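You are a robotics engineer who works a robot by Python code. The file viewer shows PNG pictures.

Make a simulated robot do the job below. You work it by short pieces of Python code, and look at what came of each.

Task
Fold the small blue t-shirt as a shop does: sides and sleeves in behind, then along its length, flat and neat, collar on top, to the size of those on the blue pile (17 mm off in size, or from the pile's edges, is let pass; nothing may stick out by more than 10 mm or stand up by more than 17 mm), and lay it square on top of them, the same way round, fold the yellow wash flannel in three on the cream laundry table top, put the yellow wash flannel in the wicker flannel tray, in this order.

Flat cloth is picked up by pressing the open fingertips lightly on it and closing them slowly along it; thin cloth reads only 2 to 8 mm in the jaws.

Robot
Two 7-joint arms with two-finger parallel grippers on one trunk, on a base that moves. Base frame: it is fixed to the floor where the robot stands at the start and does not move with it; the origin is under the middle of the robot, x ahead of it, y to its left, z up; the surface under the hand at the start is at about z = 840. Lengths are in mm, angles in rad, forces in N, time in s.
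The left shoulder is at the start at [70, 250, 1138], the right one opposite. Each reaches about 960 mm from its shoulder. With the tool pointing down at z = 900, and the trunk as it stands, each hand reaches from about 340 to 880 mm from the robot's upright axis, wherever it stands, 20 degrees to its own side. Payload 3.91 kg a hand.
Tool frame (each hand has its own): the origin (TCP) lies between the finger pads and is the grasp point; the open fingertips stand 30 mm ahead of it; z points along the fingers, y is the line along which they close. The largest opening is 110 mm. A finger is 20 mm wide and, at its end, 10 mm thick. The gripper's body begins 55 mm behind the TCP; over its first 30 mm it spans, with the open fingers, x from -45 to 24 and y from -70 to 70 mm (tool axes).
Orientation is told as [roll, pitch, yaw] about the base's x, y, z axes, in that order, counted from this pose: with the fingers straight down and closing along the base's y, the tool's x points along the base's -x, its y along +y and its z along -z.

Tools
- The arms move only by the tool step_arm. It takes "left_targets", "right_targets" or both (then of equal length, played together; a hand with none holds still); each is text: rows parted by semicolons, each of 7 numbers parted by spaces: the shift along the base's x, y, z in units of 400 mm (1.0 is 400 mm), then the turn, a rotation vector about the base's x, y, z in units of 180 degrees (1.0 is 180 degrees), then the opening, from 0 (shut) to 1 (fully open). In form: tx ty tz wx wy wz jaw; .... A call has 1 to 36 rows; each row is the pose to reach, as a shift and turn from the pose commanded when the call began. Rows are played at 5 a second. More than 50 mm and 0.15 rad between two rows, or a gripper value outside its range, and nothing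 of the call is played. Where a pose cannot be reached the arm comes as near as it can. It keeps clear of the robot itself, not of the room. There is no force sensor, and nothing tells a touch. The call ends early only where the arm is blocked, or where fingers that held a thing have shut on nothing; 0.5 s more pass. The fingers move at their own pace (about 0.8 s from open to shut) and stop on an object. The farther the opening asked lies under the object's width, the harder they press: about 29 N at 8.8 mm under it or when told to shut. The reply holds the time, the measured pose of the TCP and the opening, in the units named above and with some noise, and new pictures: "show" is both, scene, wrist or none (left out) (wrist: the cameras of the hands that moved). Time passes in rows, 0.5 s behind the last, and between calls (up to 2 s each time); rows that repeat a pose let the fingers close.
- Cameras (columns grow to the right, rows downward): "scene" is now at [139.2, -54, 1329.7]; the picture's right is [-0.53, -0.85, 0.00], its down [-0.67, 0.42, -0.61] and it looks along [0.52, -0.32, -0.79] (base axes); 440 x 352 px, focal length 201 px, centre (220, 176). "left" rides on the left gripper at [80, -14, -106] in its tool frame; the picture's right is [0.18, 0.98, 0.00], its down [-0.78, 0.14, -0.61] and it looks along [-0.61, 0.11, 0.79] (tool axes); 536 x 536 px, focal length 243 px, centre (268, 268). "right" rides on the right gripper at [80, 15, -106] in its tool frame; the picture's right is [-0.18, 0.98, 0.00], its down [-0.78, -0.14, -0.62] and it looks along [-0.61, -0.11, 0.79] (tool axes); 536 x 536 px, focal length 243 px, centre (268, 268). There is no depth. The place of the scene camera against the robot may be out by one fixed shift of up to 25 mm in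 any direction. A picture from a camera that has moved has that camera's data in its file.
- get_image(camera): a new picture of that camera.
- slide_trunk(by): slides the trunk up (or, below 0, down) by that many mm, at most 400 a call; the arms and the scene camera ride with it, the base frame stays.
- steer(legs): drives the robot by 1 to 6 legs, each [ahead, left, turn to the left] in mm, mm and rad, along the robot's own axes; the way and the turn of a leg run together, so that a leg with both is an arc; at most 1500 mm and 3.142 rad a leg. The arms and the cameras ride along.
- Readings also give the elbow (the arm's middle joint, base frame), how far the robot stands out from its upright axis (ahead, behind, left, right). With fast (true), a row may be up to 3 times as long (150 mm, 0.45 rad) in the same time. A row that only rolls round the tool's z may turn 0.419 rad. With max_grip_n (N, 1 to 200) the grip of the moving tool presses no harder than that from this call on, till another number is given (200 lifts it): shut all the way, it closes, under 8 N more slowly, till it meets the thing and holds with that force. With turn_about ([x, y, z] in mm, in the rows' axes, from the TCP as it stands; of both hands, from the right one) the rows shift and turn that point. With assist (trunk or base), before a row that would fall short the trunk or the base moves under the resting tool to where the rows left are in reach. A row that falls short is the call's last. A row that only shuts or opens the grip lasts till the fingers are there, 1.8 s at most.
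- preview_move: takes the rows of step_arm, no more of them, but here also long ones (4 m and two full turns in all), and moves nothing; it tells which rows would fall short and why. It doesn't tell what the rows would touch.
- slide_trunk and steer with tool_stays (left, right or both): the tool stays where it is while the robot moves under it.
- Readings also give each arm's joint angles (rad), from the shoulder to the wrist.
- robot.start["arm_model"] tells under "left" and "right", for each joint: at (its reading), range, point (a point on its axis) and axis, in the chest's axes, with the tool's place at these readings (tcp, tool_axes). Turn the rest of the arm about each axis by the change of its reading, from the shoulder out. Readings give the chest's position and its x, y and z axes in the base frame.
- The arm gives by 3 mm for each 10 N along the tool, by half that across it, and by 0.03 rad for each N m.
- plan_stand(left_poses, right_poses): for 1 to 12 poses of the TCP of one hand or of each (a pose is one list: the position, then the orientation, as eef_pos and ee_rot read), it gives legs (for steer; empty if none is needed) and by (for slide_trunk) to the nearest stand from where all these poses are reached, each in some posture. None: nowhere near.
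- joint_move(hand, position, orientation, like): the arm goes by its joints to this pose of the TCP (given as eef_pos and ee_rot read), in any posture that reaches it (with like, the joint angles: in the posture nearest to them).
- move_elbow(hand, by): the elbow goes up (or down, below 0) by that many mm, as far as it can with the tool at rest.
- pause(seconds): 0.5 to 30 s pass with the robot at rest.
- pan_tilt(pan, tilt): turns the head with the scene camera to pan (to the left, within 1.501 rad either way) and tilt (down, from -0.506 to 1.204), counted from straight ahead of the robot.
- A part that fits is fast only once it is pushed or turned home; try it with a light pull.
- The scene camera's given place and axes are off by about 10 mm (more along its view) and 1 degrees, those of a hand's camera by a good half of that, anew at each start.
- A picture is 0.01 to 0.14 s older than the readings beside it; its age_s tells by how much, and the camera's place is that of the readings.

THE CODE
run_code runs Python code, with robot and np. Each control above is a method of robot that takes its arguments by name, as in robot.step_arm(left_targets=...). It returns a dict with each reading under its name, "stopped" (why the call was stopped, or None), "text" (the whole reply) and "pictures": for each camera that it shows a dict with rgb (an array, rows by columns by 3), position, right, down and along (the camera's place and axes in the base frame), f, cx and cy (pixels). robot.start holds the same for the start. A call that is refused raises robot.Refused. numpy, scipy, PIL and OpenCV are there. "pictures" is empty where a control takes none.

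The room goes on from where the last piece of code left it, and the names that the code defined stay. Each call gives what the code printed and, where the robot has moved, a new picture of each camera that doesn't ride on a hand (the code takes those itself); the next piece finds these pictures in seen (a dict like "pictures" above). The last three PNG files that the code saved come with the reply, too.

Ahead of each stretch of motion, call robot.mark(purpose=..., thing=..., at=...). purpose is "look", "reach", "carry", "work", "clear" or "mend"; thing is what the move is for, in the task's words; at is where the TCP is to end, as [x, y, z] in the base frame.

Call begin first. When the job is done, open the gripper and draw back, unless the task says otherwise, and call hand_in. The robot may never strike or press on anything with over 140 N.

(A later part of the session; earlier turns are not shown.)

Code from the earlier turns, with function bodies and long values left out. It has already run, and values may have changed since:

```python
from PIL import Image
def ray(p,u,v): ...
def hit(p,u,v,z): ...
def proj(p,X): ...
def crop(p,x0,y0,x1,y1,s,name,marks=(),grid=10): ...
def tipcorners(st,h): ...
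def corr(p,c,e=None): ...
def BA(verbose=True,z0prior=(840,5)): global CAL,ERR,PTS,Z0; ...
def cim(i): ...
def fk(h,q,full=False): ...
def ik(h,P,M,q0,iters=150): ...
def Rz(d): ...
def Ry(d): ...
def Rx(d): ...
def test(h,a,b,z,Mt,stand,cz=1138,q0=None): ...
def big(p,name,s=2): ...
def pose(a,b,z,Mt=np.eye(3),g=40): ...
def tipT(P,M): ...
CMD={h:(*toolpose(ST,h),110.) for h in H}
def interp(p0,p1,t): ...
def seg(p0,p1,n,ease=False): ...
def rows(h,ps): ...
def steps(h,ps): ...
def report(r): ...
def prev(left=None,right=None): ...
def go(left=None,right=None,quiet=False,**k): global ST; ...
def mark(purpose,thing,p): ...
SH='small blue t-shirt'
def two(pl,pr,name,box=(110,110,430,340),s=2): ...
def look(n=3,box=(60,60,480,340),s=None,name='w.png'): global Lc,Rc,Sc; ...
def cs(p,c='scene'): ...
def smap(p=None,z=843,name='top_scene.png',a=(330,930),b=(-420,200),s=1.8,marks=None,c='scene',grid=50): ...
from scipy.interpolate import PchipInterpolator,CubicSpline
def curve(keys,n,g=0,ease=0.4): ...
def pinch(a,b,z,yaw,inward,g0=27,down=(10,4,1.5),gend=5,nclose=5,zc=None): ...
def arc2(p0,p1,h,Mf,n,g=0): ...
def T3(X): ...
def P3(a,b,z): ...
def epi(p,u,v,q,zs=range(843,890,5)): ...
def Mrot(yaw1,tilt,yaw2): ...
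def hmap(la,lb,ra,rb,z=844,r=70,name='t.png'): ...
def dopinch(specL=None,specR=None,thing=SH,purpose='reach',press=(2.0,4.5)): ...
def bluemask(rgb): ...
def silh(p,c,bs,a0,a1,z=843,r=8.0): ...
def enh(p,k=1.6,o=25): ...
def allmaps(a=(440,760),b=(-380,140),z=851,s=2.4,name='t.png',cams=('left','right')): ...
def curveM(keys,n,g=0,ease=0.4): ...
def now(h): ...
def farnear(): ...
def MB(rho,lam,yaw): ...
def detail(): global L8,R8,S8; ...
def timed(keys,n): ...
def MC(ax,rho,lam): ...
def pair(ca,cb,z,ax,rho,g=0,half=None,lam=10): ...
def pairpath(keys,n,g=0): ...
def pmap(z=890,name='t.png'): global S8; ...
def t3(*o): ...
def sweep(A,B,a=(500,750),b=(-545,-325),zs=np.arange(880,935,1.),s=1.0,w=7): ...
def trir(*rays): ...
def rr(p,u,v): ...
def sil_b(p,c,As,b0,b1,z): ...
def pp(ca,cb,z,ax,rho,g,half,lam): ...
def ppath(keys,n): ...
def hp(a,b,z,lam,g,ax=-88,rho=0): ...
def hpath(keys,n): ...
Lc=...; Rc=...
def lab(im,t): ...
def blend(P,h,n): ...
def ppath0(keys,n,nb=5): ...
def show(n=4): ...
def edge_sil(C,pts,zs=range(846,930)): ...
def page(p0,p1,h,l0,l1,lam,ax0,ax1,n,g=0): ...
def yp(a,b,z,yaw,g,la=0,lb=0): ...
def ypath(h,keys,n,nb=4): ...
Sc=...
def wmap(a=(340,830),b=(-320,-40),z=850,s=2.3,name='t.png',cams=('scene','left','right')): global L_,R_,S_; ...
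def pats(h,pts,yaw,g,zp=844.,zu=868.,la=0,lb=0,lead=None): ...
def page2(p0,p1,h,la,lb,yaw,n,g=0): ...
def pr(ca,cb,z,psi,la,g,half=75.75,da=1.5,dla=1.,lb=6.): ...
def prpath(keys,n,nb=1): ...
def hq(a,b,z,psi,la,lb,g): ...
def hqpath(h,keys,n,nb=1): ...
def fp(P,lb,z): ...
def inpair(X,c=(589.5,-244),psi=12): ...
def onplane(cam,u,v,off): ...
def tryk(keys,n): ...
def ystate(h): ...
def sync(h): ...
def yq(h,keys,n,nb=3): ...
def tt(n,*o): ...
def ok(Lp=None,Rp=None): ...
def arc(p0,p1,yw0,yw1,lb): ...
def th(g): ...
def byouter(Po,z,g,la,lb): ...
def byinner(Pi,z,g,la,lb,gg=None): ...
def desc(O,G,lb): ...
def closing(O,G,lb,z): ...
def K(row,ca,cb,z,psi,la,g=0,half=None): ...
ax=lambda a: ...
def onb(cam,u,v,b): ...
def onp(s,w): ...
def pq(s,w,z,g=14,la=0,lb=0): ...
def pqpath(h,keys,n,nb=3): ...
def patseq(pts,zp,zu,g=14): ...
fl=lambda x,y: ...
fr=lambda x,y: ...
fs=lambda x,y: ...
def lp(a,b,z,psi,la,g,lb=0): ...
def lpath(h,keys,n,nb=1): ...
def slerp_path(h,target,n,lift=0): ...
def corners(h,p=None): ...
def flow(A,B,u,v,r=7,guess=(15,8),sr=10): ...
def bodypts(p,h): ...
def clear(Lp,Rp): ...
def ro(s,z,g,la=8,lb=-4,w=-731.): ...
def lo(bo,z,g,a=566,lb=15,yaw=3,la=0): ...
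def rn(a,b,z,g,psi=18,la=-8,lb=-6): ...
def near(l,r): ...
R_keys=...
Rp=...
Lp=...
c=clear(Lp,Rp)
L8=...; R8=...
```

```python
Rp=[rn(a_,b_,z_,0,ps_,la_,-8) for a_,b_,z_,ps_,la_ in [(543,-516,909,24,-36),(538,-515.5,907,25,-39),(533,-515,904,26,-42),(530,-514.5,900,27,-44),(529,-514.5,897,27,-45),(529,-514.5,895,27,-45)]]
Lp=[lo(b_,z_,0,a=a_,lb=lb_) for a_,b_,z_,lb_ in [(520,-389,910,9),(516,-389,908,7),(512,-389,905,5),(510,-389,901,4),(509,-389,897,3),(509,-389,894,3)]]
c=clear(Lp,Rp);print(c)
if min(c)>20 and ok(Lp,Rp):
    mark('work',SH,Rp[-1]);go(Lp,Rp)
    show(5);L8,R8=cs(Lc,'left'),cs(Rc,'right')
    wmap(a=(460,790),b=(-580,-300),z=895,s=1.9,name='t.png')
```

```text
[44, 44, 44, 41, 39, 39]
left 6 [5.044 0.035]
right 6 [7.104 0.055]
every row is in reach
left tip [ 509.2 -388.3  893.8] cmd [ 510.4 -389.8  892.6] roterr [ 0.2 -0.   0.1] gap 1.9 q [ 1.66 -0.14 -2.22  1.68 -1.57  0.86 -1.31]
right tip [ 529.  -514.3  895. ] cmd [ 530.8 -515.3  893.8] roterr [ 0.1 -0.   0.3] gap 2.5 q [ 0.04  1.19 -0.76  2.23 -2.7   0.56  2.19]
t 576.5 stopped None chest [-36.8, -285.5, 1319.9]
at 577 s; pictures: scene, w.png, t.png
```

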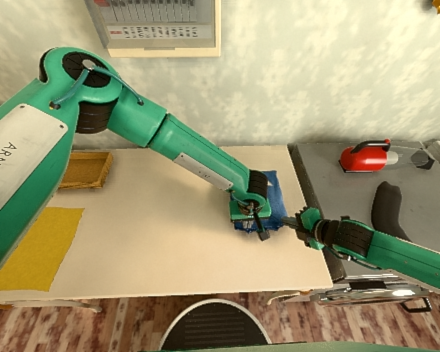

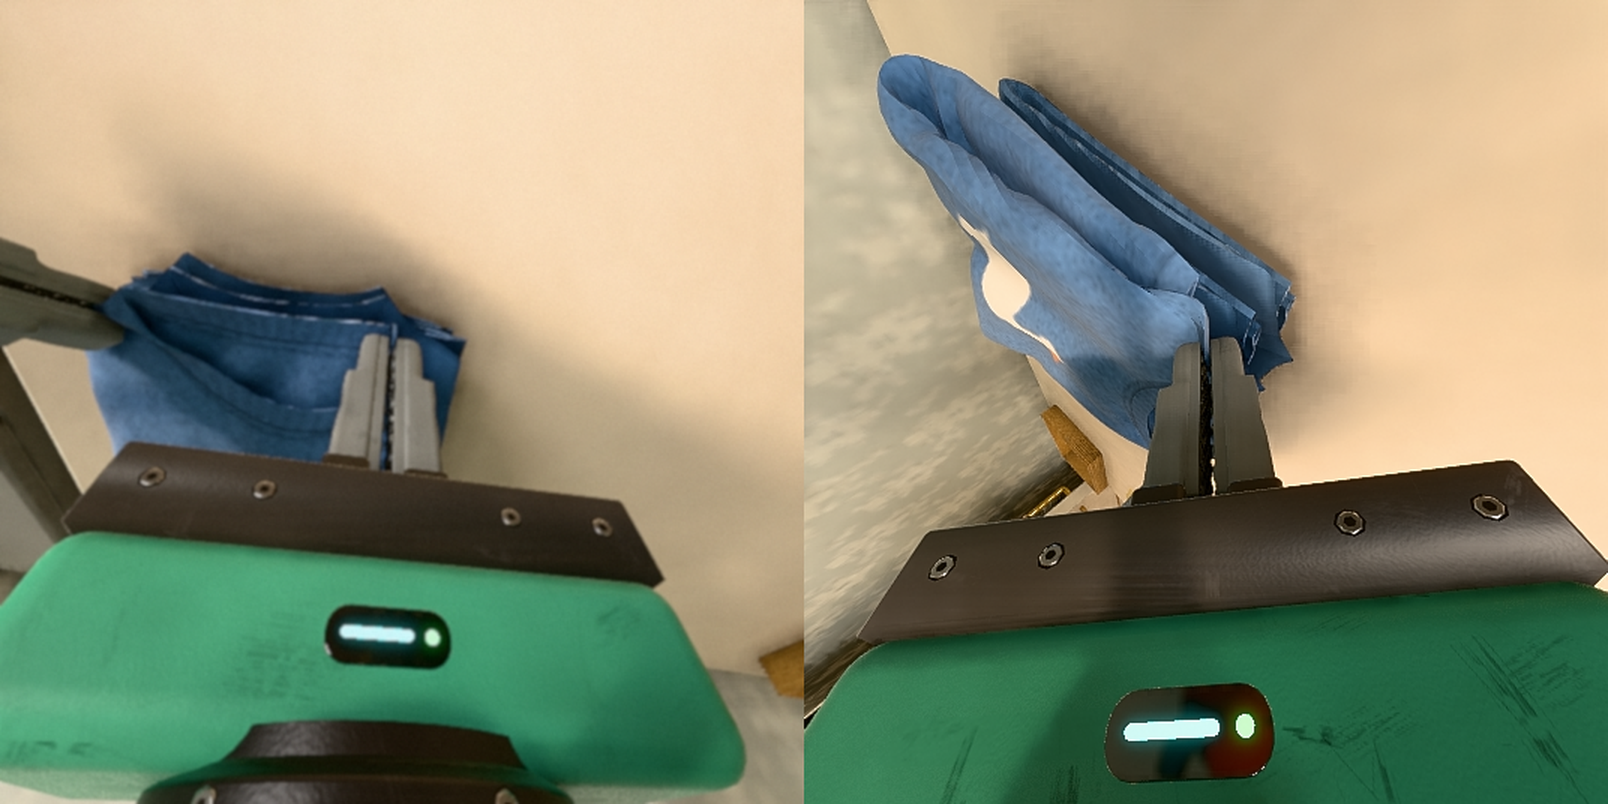

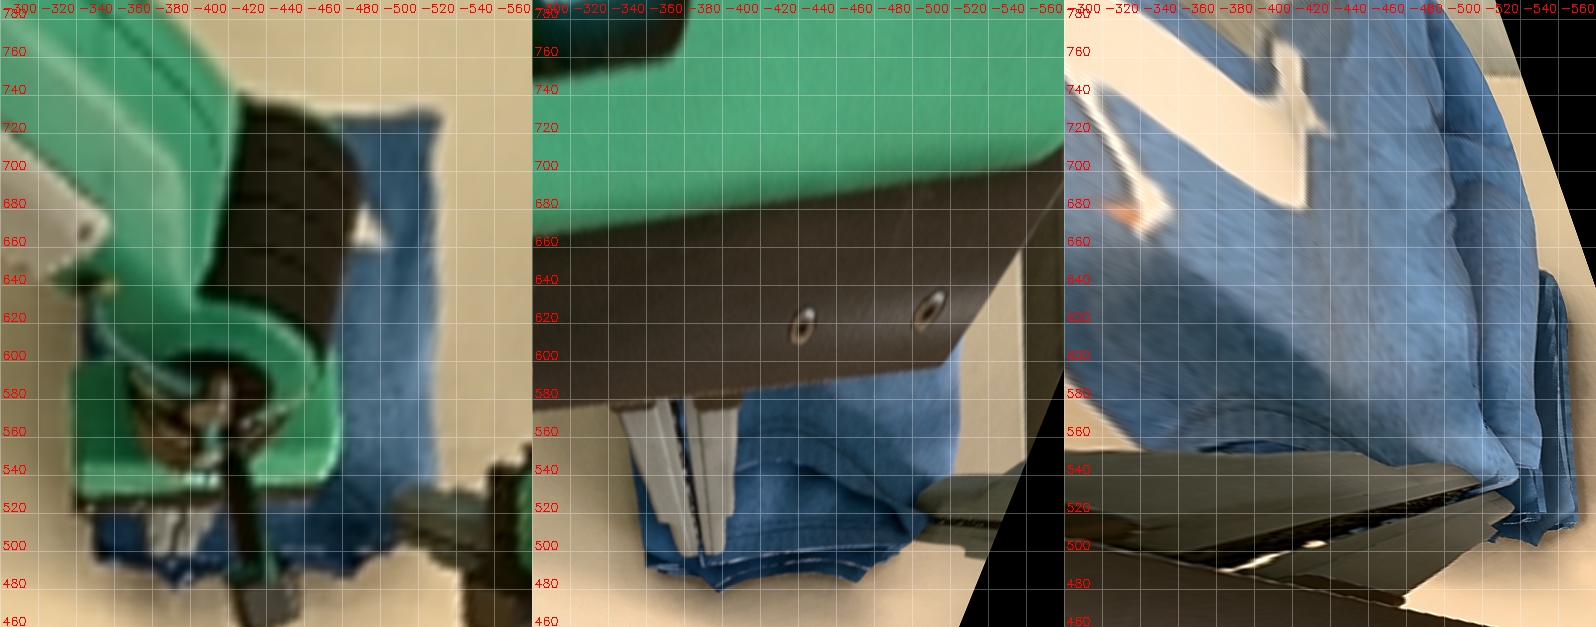

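```python
tt('farR',(cs(Sc),*proj(cs(Sc),P3(731,-533,895))),(R8,51,50))
Lp=[lo(-387,894,8,a=509,lb=3),lo(-385,896,14,a=509,lb=3),lo(-384.5,906,18,a=510,lb=3)]
c0=tipT(*Lp[-1][:2])
keys=[(0,*c0,3,18,0,3),(2,520,-398,938,3,30,0,2),(5,585,-415,972,4,75,0,1),(8,660,-428,975,5,108,0,0),(9,668,-429,972,5,110,0,0)]
K_=np.array(keys,float);f=PchipInterpolator(K_[:,0],K_[:,1:],axis=0);Lp+=[yp(*v) for v in f(np.arange(1,10))]
c=clear(Lp,[CMD['right']]*len(Lp));print(c)
if min(c)>20 and ok(Lp):
    mark('reach',SH,Lp[-1]);go(Lp)
    show(5);L9,R9=cs(Lc,'left'),cs(Rc,'right')
    wmap(a=(460,790),b=(-580,-300),z=905,s=1.9,name='t.png')
```

```text
farR [ 720.2 -528.1  910.3] [1.3, 1.3]
[37, 37, 35, 30, 32, 41, 60, 79, 89, 101, 112, 116]
left 12 [28.935  0.01 ]
every row is in reach
left tip [ 667.1 -427.4  972.7] cmd [ 668. -429.  972.] roterr [0.2 0.  0.2] gap 108.5 q [ 1.62 -0.19 -2.03  1.15 -1.32  1.17 -1.79]
right tip [ 529.3 -514.3  894.8] cmd [ 530.8 -515.3  893.8] roterr [ 0.1 -0.   0.3] gap 2.5 q [ 0.03  1.18 -0.76  2.22 -2.71  0.55  2.19]
t 579.5 stopped None chest [-36.4, -285.9, 1324.5]
at 580 s; pictures: scene, w.png, t.png
```

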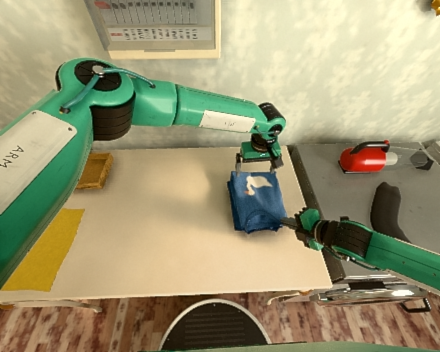

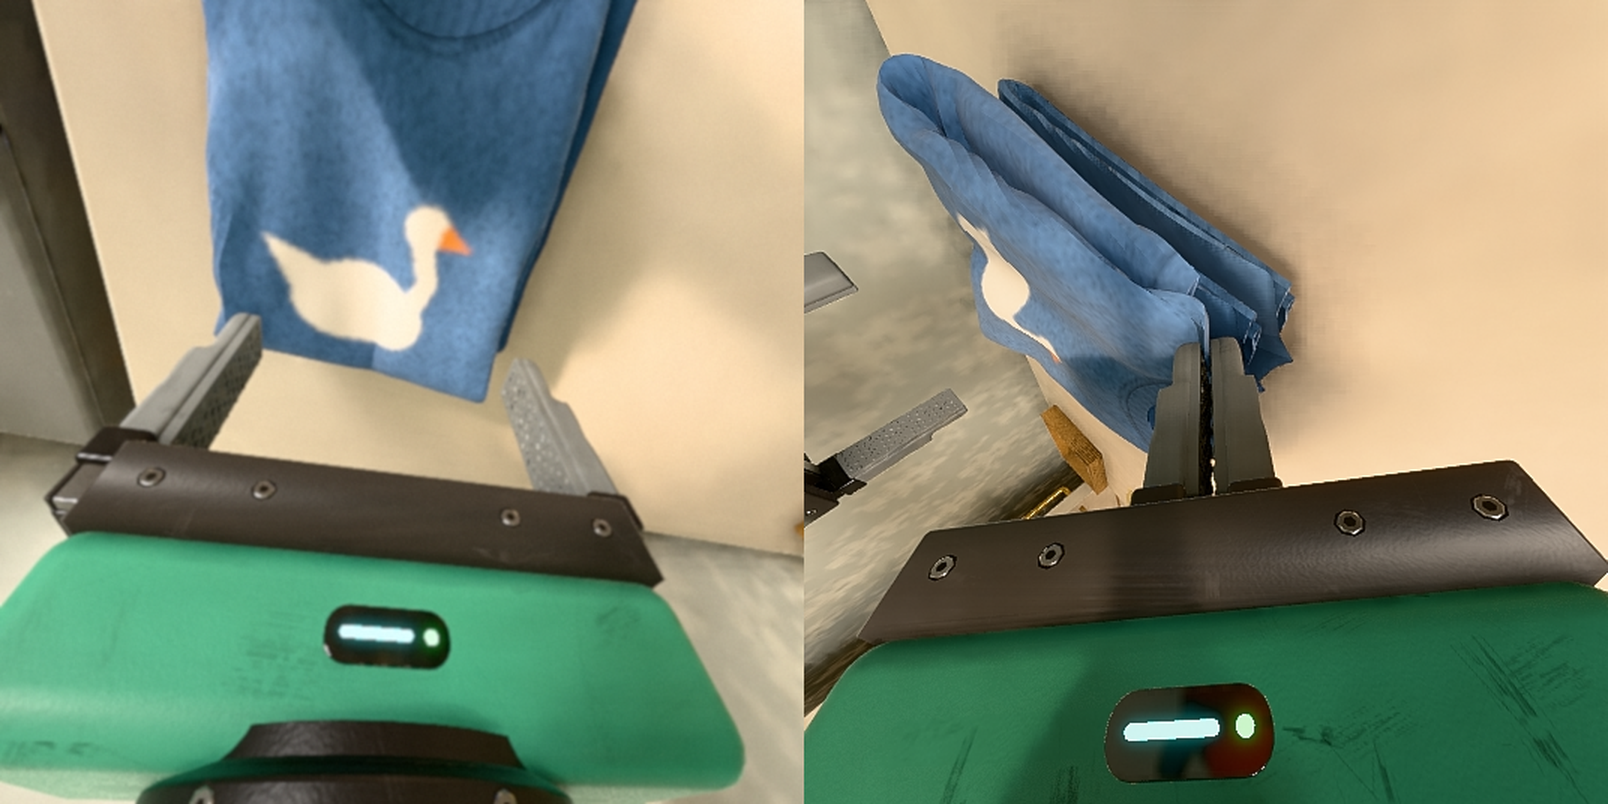

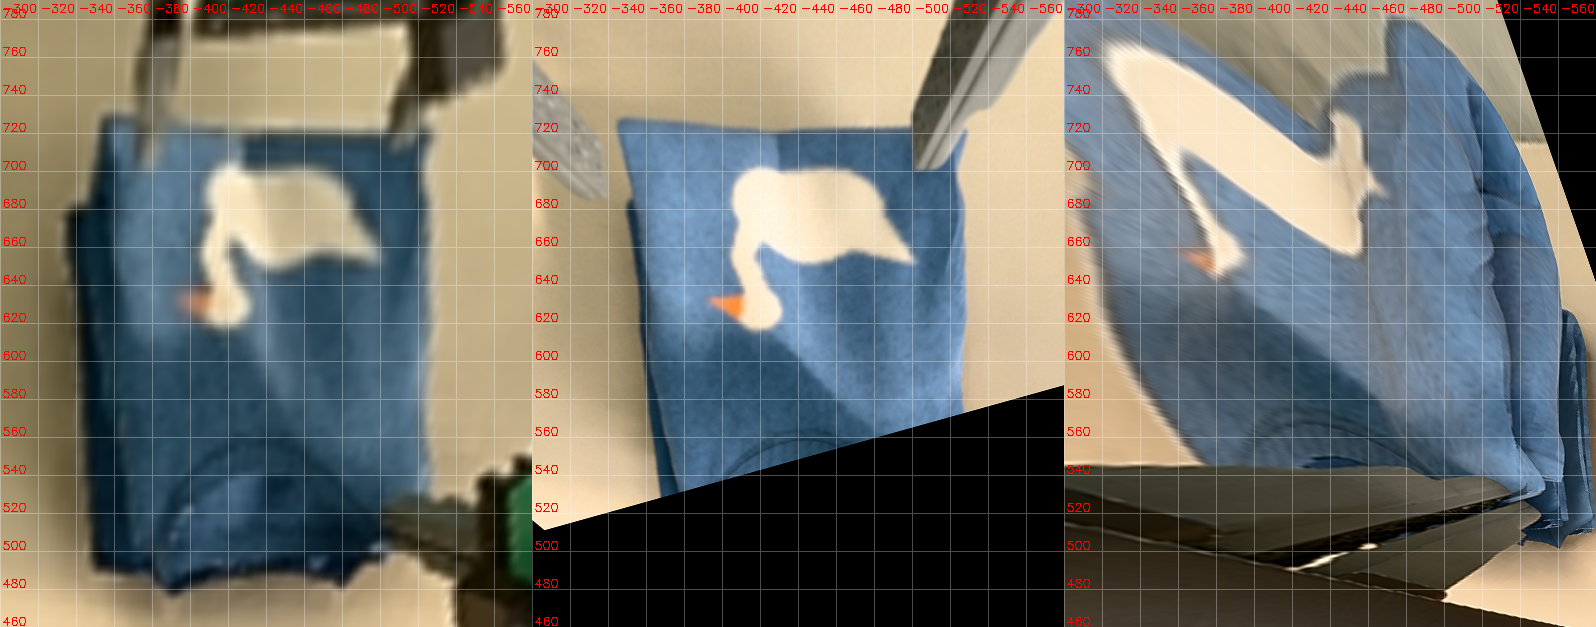

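```python
S9=cs(Sc)
tt('farL',(L9,323.5,268),(R9,117,222));tt('farL s',(L9,323.5,268),(S9,*proj(S9,P3(727,-356,905))))
tt('beak',(L9,313,168),(R9,171,242));tt('tail',(L9,175,153),(R9,117,158));tt('beak s',(L9,313,168),(S9,*proj(S9,P3(632,-393,905))));tt('tail s',(L9,175,153),(S9,*proj(S9,P3(653,-500,905))))
Image.fromarray(crop(Rc,40,25,330,310,4,None)).save('b.png');Image.fromarray(crop(Lc,120,0,430,290,4,None)).save('a.png')
```

```text
farL [ 712.  -358.9  931.4] [5.0, 5.0]
farL s [ 710.9 -353.8  925.8] [0.2, 0.2]
beak [ 631.8 -395.9  910.2] [1.5, 1.5]
tail [ 646.9 -499.4  920.8] [2.5, 2.5]
beak s [ 632.2 -393.4  904.1] [0.4, 0.4]
tail s [ 647.6 -498.5  913. ] [1.2, 1.2]
at 580 s; pictures: b.png, a.png
```

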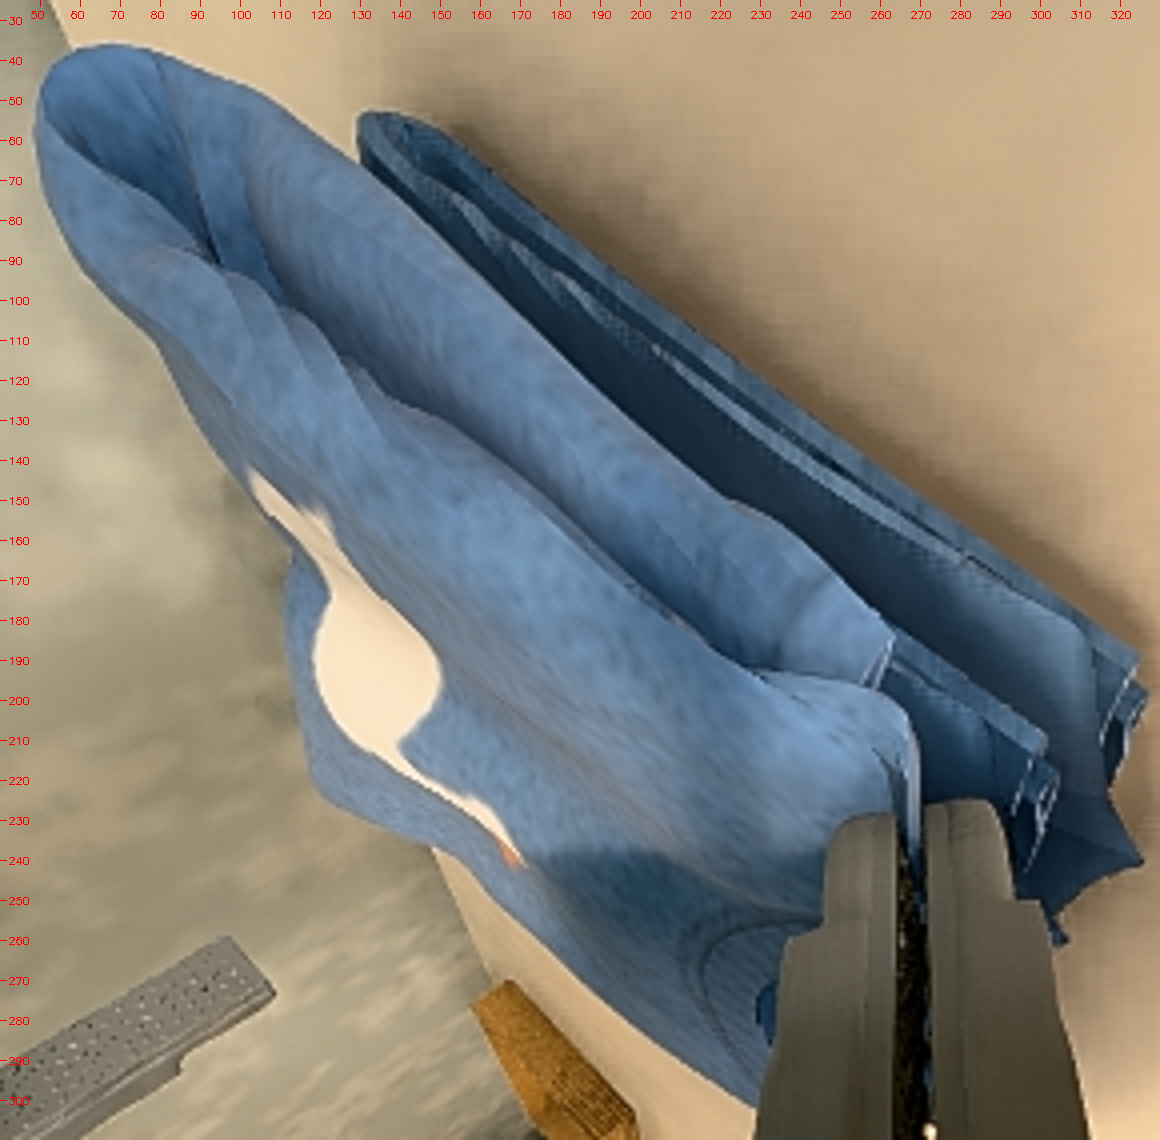

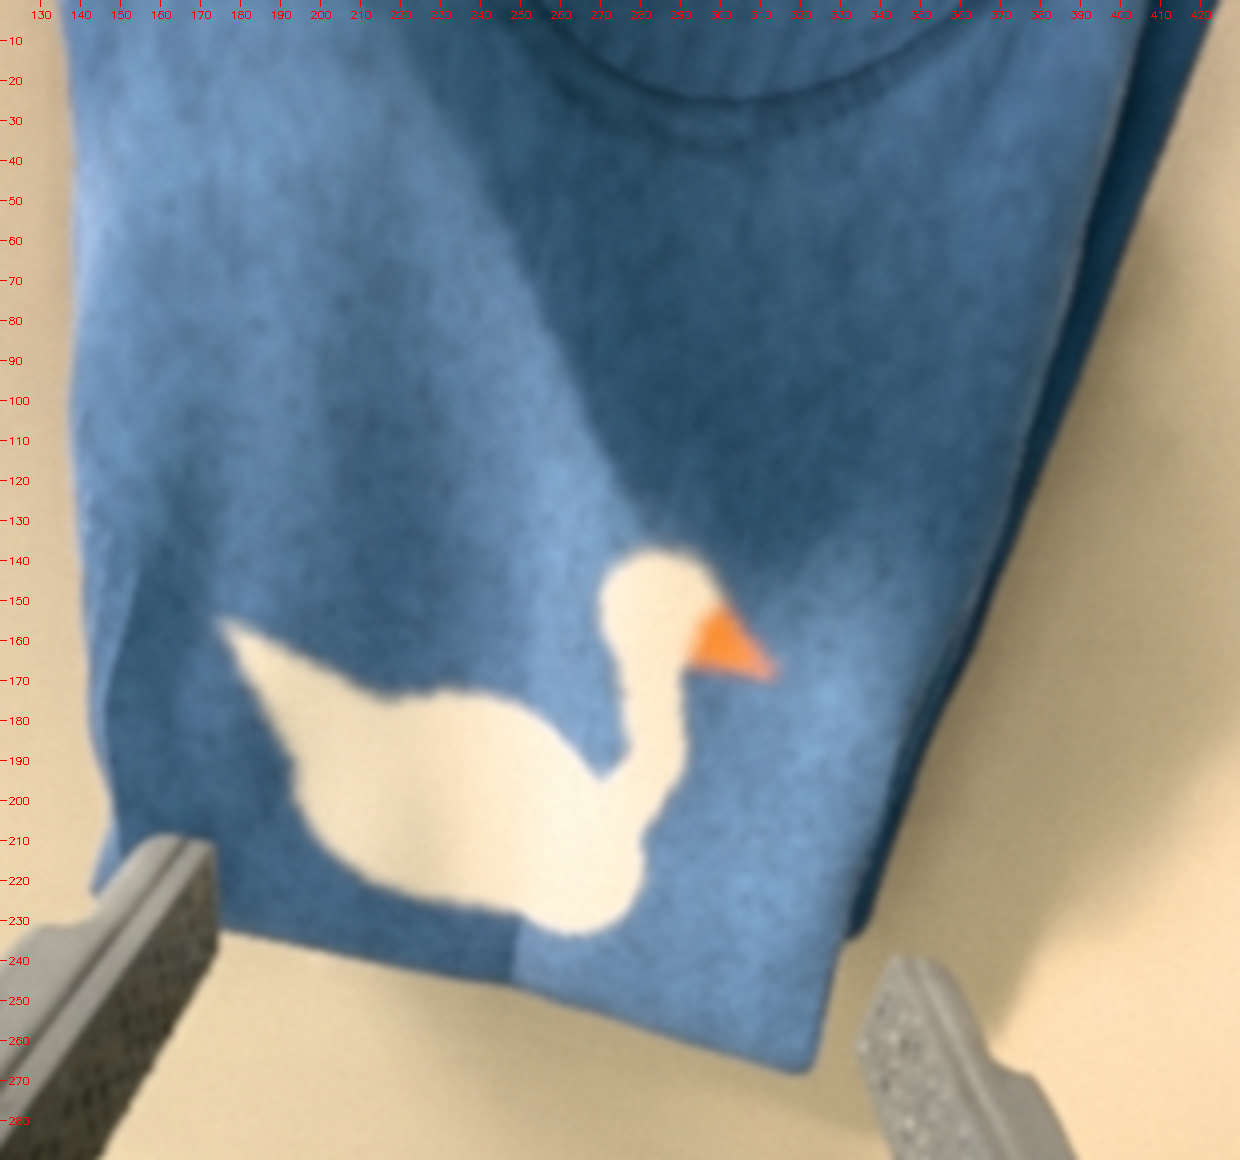

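```python
def ls(a,b,z,g,lb,yaw=5,la=0):
    "left pose from its lower (+b) finger's inner tip corner"
    return lo(b,z,g,a=a,lb=lb,yaw=yaw,la=la)
Lp=slerp_path('left',ls(694,-322,903,42,55),10,18)
for p in Lp: print(tipT(p[0],p[1]).round(),round(p[2]),[T3(X).round()[1:] for k,X in corners('left',p).items() if k[1]==1])
if ok(Lp):
    mark('reach',SH,Lp[-1]);go(Lp)
    show(5);L10,R10=cs(Lc,'left'),cs(Rc,'right')
    Image.fromarray(crop(Lc,60,0,400,320,4,None)).save('a.png')
```

```text
[ 669. -426.  976.] 100 [array([-378.,  972.]), array([-477.,  980.])]
[ 671. -419.  977.] 90 [array([-376.,  970.]), array([-464.,  984.])]
[ 674. -409.  975.] 79 [array([-371.,  965.]), array([-448.,  986.])]
[ 678. -396.  970.] 69 [array([-364.,  958.]), array([-429.,  983.])]
[ 683. -382.  963.] 59 [array([-357.,  950.]), array([-409.,  977.])]
[ 687. -368.  955.] 49 [array([-348.,  942.]), array([-389.,  969.])]
[ 691. -355.  945.] 42 [array([-340.,  932.]), array([-372.,  959.])]
[ 694. -345.  935.] 42 [array([-331.,  920.]), array([-360.,  950.])]
[ 696. -337.  926.] 42 [array([-325.,  910.]), array([-351.,  943.])]
[ 697. -335.  919.] 42 [array([-323.,  902.]), array([-347.,  937.])]
left 10 [20.227  0.11 ]
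every row is in reach
left tip [ 695.5 -333.2  919.2] cmd [ 697.2 -334.8  918.7] roterr [ 0.3 -0.1  0. ] gap 41.5 q [ 1.1   0.42 -1.56  1.36 -1.08  0.63 -2.64]
right tip [ 529.3 -514.2  894.8] cmd [ 530.8 -515.3  893.8] roterr [ 0.1 -0.   0.3] gap 2.5 q [ 0.03  1.19 -0.76  2.22 -2.7   0.55  2.19]
t 581.9 stopped None chest [-36.0, -284.6, 1324.5]
at 582 s; pictures: scene, w.png, a.png
```

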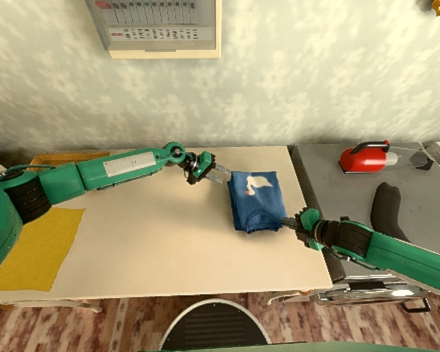

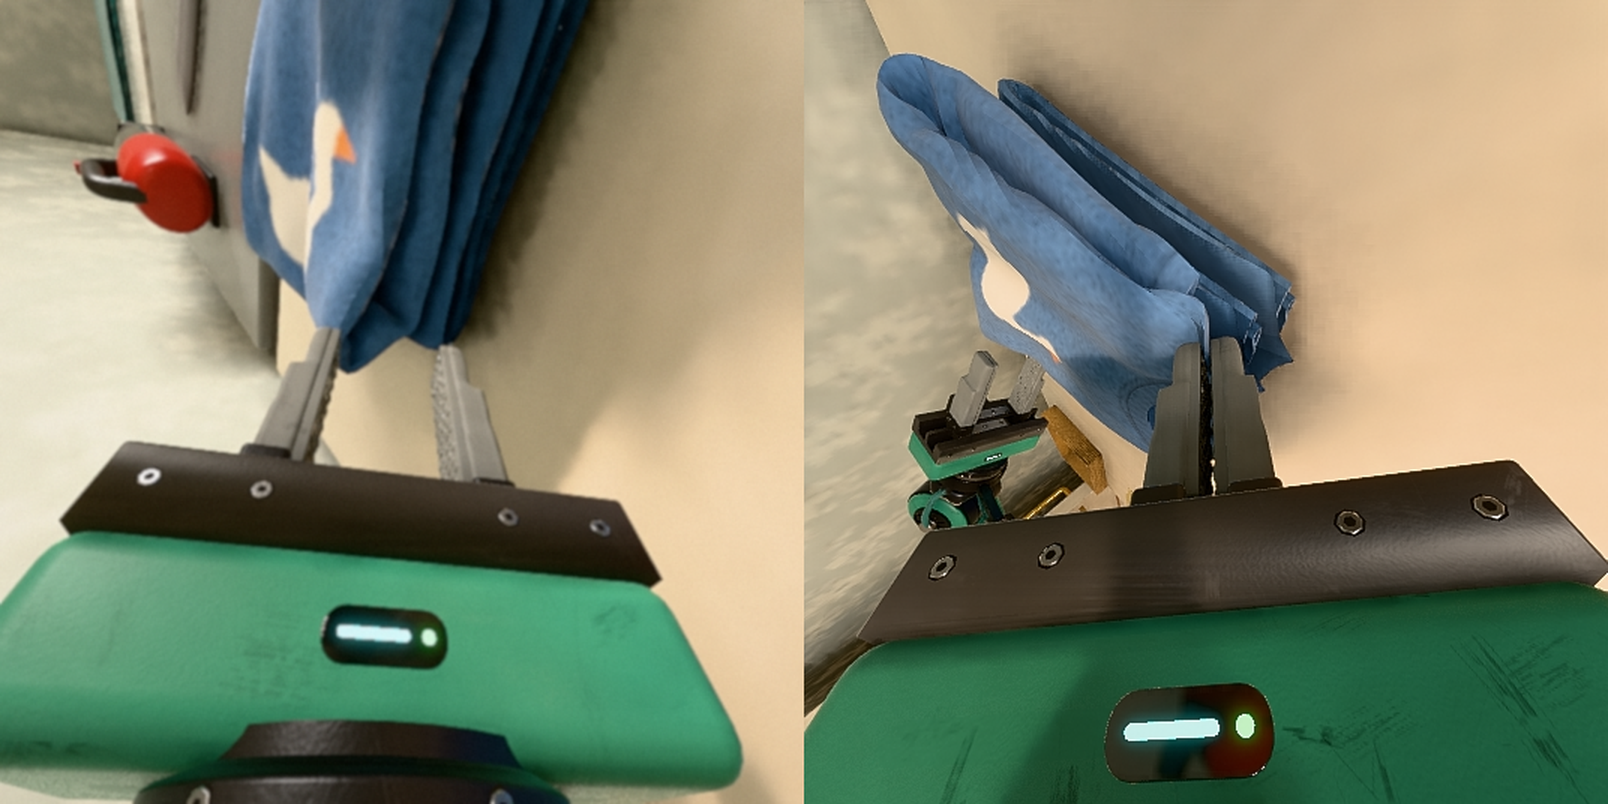

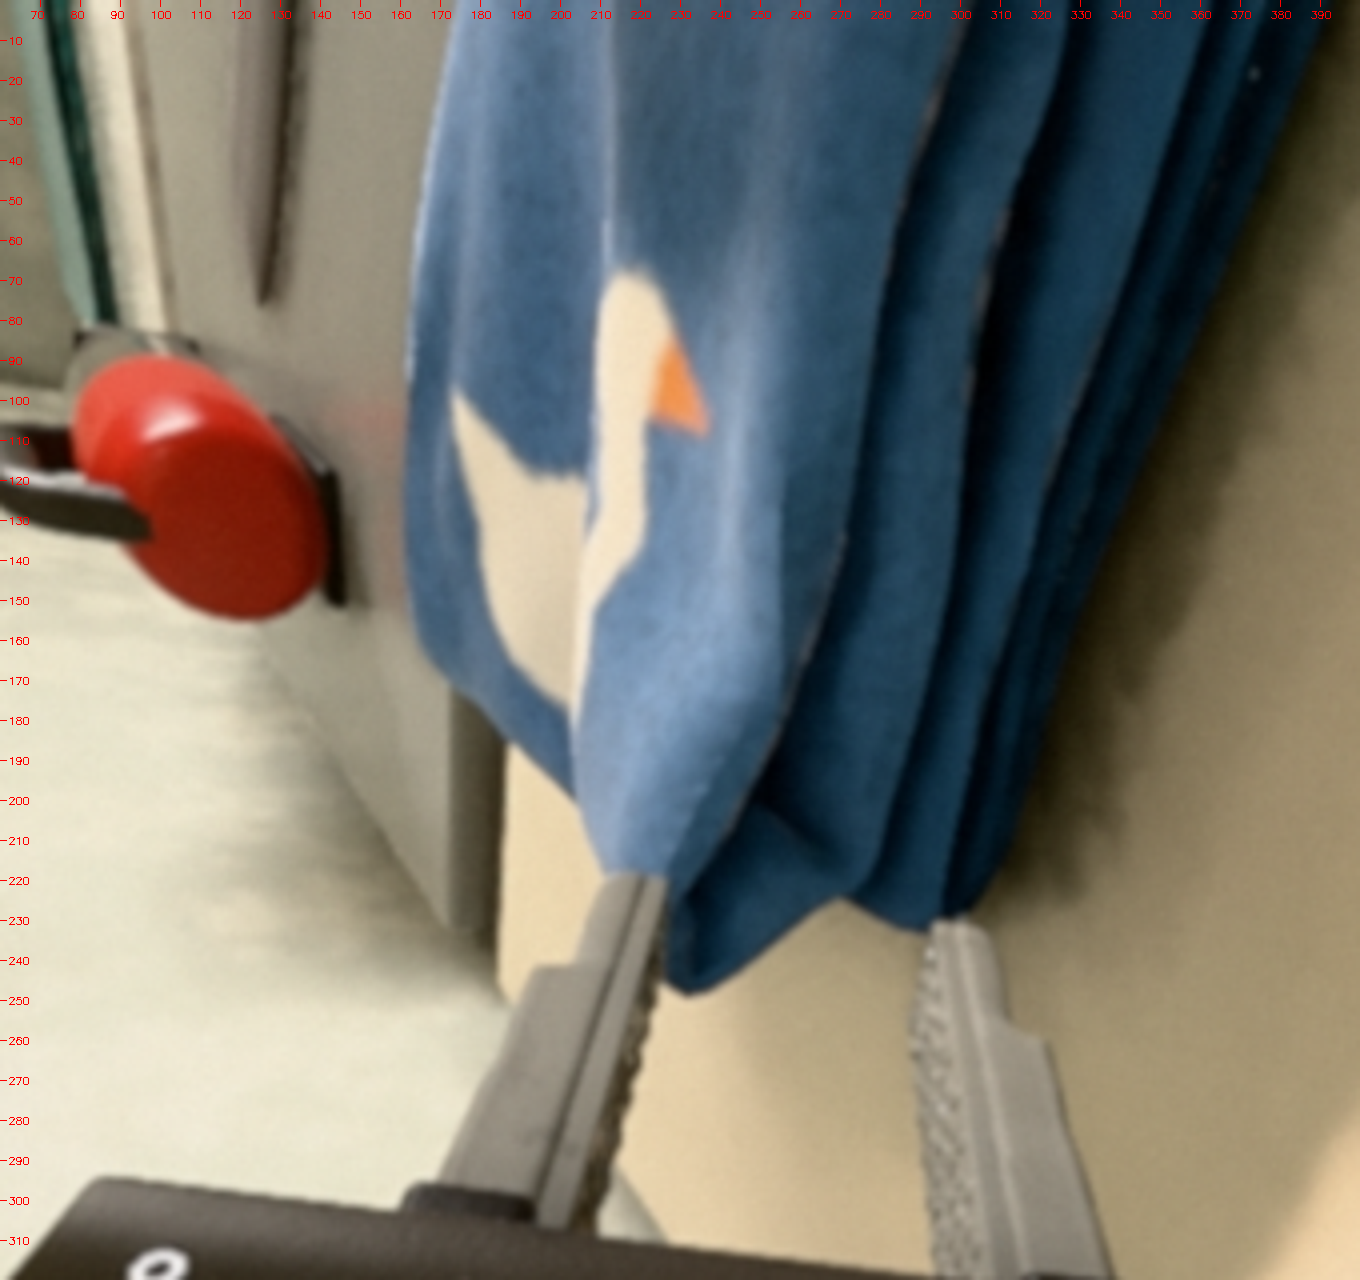

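```python
import inspect
tt('peak',(L9,323.5,268),(L10,231,248));tt('beak',(L9,313,168),(L10,237.5,109));tt('tail',(L9,175,153),(L10,173,96))
print(T3(L10['position']))
def atb(C,u,v,b):
    o,d=ray(C,u,v);o=T3(o);d=T3(d);return (o+d*(b-o[1])/d[1]).round(1)
for n,uv,bs in [('kink',(270,223),(-350,-358)),('hemedge',(281,212),(-350,-358)),('hemedge',(293,165),(-352,-360)),('hemedge',(304,70),(-355,-362)),('hemedge',(325,5),(-358,-366)),('topedge',(245,205),(-352,-358)),('topedge',(262,165),(-352,-358)),('topedge',(280,85),(-354,-360)),('topedge',(299,5),(-358,-364)),('pilecorner',(293,233),(-337,-342)),('pileedge',(305,165),(-339,-344)),('pileedge',(330,95),(-341,-346)),('pileedge',(360,5),(-345,-350))]:
    print(n,[atb(L10,*uv,b) for b in bs])
```

```text
peak [ 714.1 -352.3  924.9] [1.9, 1.9]
beak [ 632.9 -395.6  912.7] [2.9, 2.9]
tail [ 648.6 -498.2  919.2] [3.0, 3.0]
[ 611.8 -231.9 1011. ]
kink [array([ 710.2, -350. ,  892.9]), array([ 716.9, -358. ,  884.9])]
hemedge [array([ 690.5, -350. ,  873.2]), array([ 695.9, -358. ,  863.9])]
hemedge [array([ 646.1, -352. ,  890.9]), array([ 648.4, -360. ,  882.9])]
hemedge [array([ 611.8, -355. ,  903.3]), array([ 611.8, -362. ,  897.2])]
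hemedge [array([ 575.8, -358. ,  884.9]), array([ 573.5, -366. ,  876.9])]
topedge [array([ 680.4, -352. ,  925.2]), array([ 683.9, -358. ,  920.9])]
topedge [array([ 656.8, -352. ,  920.9]), array([ 659.1, -358. ,  916.4])]
topedge [array([ 611.8, -354. ,  919.4]), array([ 611.8, -360. ,  914.9])]
topedge [array([ 580.3, -358. ,  916.4]), array([ 578.8, -364. ,  911.9])]
pilecorner [array([ 699.4, -337. ,  888.4]), array([ 703.6, -342. ,  882.6])]
pileedge [array([ 642.4, -339. ,  903.9]), array([ 643.8, -344. ,  898.9])]
pileedge [array([ 611.8, -341. ,  901.9]), array([ 611.8, -346. ,  896.9])]
pileedge [array([ 579.5, -345. ,  897.9]), array([ 578.1, -350. ,  892.9])]
at 582 s; pictures: none, as the robot has not moved
```

```python
for n,uv,bs in [('kink',(270,223),(-350,-358)),('hemedge',(281,212),(-350,-358)),('hemedge',(293,165),(-352,-360)),('hemedge',(304,70),(-355,-362)),('hemedge',(325,5),(-358,-366)),('topedge',(245,205),(-352,-358)),('topedge',(262,165),(-352,-358)),('topedge',(280,85),(-354,-360)),('topedge',(299,5),(-358,-364)),('pilecorner',(293,233),(-337,-342)),('pileedge',(305,165),(-339,-344)),('pileedge',(330,95),(-341,-346)),('pileedge',(360,5),(-345,-350))]:
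    print(n,[onb(L10,*uv,b) for b in bs])
Image.fromarray(crop(Lc,190,140,330,280,8,None)).save('a.png')
```

```text
kink [array([ 696., -350.,  898.]), array([ 702., -358.,  890.])]
hemedge [array([ 687., -350.,  890.]), array([ 693., -358.,  882.])]
hemedge [array([ 654., -352.,  892.]), array([ 656., -360.,  884.])]
hemedge [array([ 606., -355.,  903.]), array([ 606., -362.,  896.])]
hemedge [array([ 581., -358.,  898.]), array([ 579., -366.,  891.])]
topedge [array([ 681., -352.,  922.]), array([ 685., -358.,  918.])]
topedge [array([ 655., -352.,  917.]), array([ 657., -358.,  912.])]
topedge [array([ 615., -354.,  916.]), array([ 616., -360.,  912.])]
topedge [array([ 586., -358.,  913.]), array([ 585., -364.,  909.])]
pilecorner [array([ 698., -337.,  884.]), array([ 702., -342.,  878.])]
pileedge [array([ 649., -339.,  895.]), array([ 650., -344.,  889.])]
pileedge [array([ 613., -341.,  892.]), array([ 613., -346.,  887.])]
pileedge [array([ 578., -345.,  889.]), array([ 576., -350.,  884.])]
at 582 s; pictures: a.png
```

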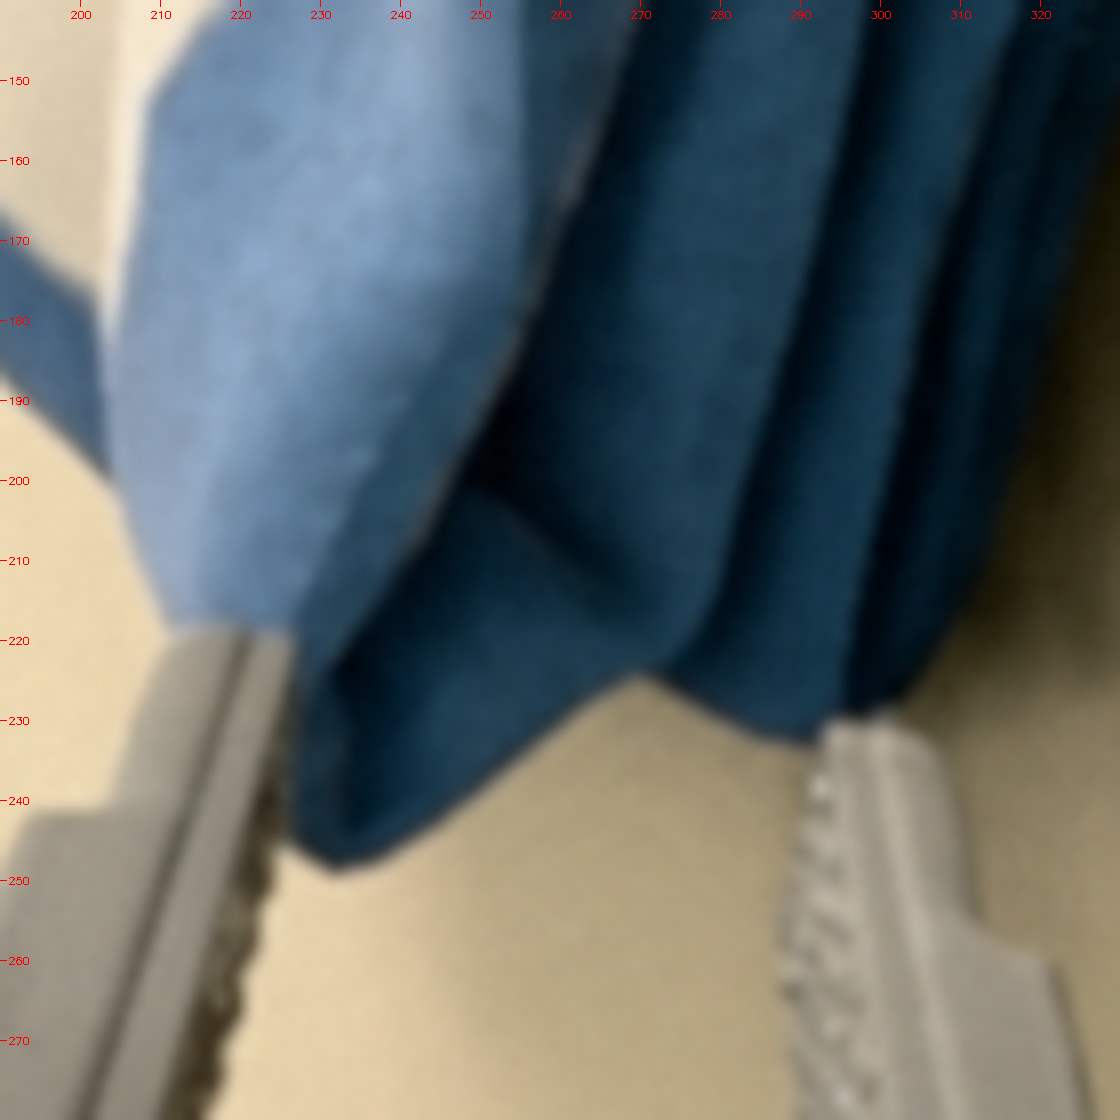

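```python
keys=[(0,694,-322,903,42,55),(2,708,-330,899,47,61),(4,714,-347,896.5,48,65),(6,715,-362,896,48,65)]
K_=np.array(keys,float);f=PchipInterpolator(K_[:,0],K_[:,1:],axis=0);Lp=[ls(*v) for v in f(np.arange(1,7))]
print([T3(bodypts(p,'left'))[:,2].min() if False else round(float(bodypts(p,'left')[:,2].min())) for p in Lp])
if ok(Lp):
    mark('reach',SH,Lp[-1]);go(Lp)
    look(5);L11,R11=cs(Lc,'left'),cs(Rc,'right')
    Image.fromarray(np.hstack([crop(Lc,170,130,370,310,4,None),crop(Rc,40,110,240,290,4,None)])).save('a.png')
```

```text
[901, 895, 889, 886, 886, 885]
left 6 [8.722 0.057]
every row is in reach
left tip [ 717.6 -371.3  916.7] cmd [ 718.5 -372.9  916.3] roterr [0.3 0.  0.2] gap 47.5 q [ 0.96  0.31 -1.38  1.18 -0.95  0.7  -2.89]
right tip [ 529.3 -514.3  894.7] cmd [ 530.8 -515.3  893.8] roterr [ 0.1 -0.   0.3] gap 2.5 q [ 0.03  1.19 -0.76  2.22 -2.71  0.55  2.19]
t 583.6 stopped None chest [-36.2, -285.1, 1324.5]
at 584 s; pictures: scene, w.png, a.png
```

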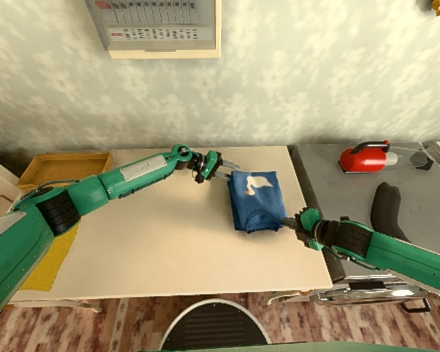

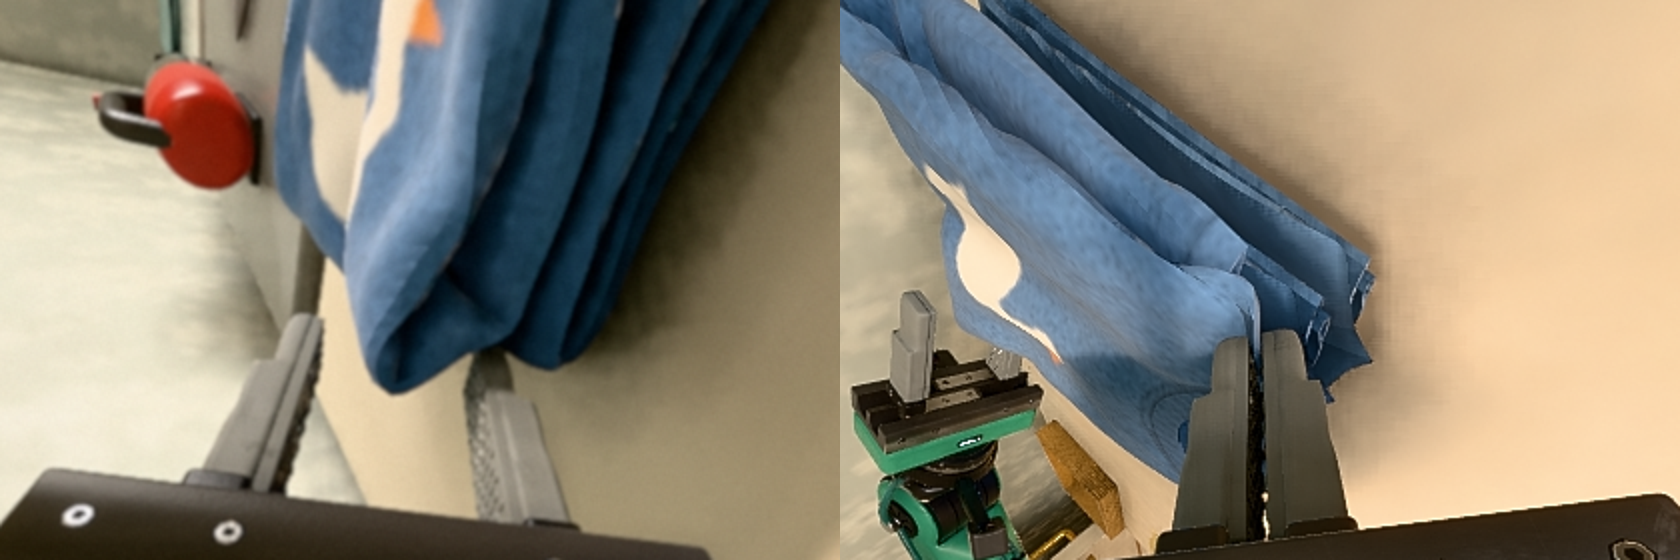

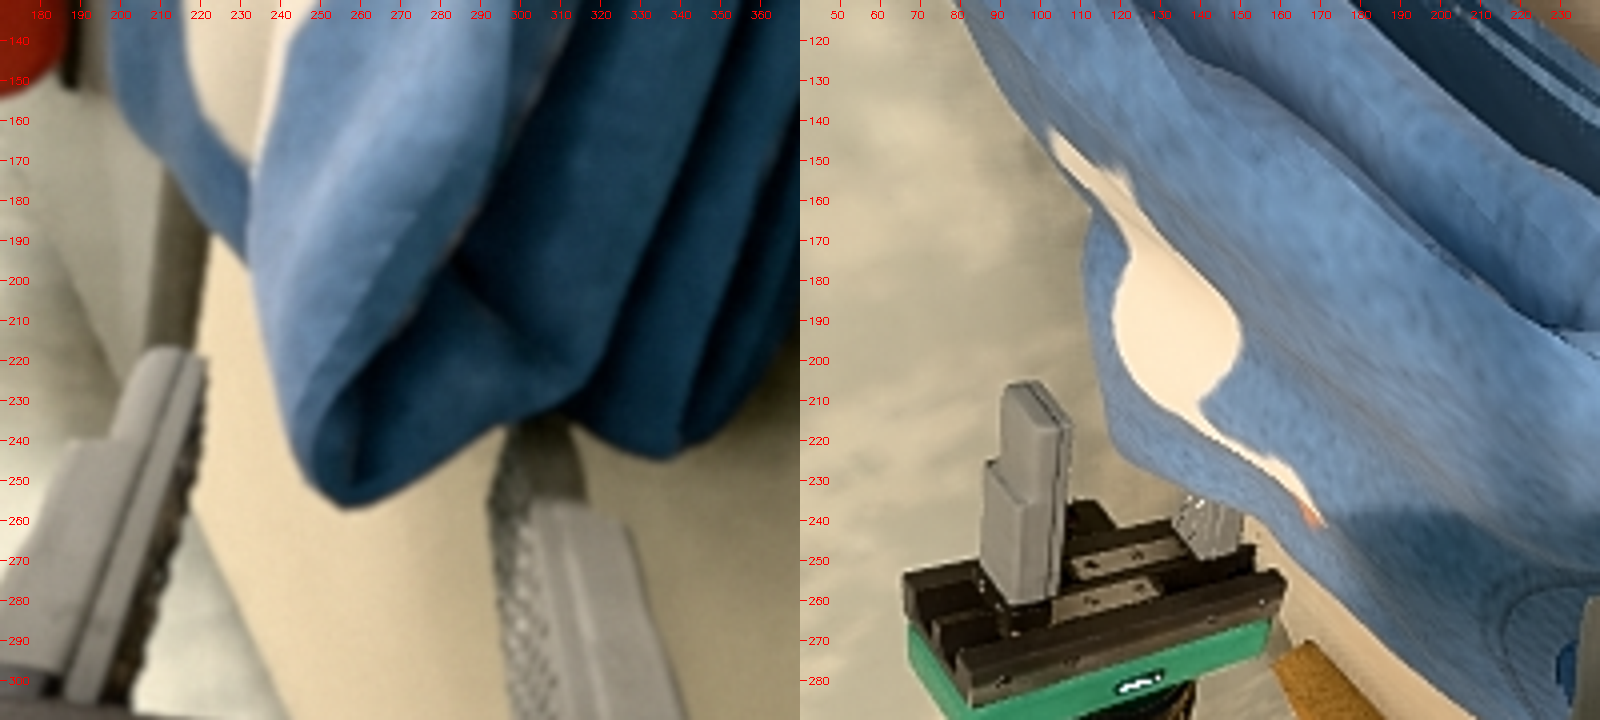

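```python
tt('peak',(L10,231,248),(L11,254,256));tt('peak',(L9,323.5,268),(L11,254,256))
Lp=[ls(a_,b_,z_,g_,65) for a_,b_,z_,g_ in [(714.5,-364,897,39),(714,-366,898,30),(713,-368,899,22),(712,-369.5,899.5,14),(711,-371,900,7),(711,-372,900,0),(711,-372,900,0)]]
Lp+=[ls(711,-369,902,0,66),ls(710.5,-364,903,0,67),ls(710,-359,903,0,68),ls(710,-357,902,0,68)]
if ok(Lp):
    mark('work',SH,Lp[-1]);go(Lp)
    show(5);L12,R12=cs(Lc,'left'),cs(Rc,'right')
    wmap(a=(460,790),b=(-580,-300),z=900,s=1.9,name='t.png')
```

```text
peak [ 691.4 -323.6  946. ] [0.1, 0.1]
peak [ 713.8 -352.6  926.4] [2.6, 2.6]
left 11 [5.258 0.017]
every row is in reach
left tip [ 710.  -357.1  901.2] cmd [ 711.4 -357.8  900.6] roterr [0.5 0.4 0.3] gap 5.8 q [ 0.87  0.32 -1.28  1.16 -0.96  0.75 -2.96]
right tip [ 529.2 -514.4  894.7] cmd [ 530.8 -515.3  893.8] roterr [ 0.1 -0.   0.3] gap 2.5 q [ 0.03  1.19 -0.76  2.22 -2.7   0.55  2.19]
t 586.2 stopped None chest [-36.3, -284.9, 1323.9]
at 586 s; pictures: scene, w.png, t.png
```

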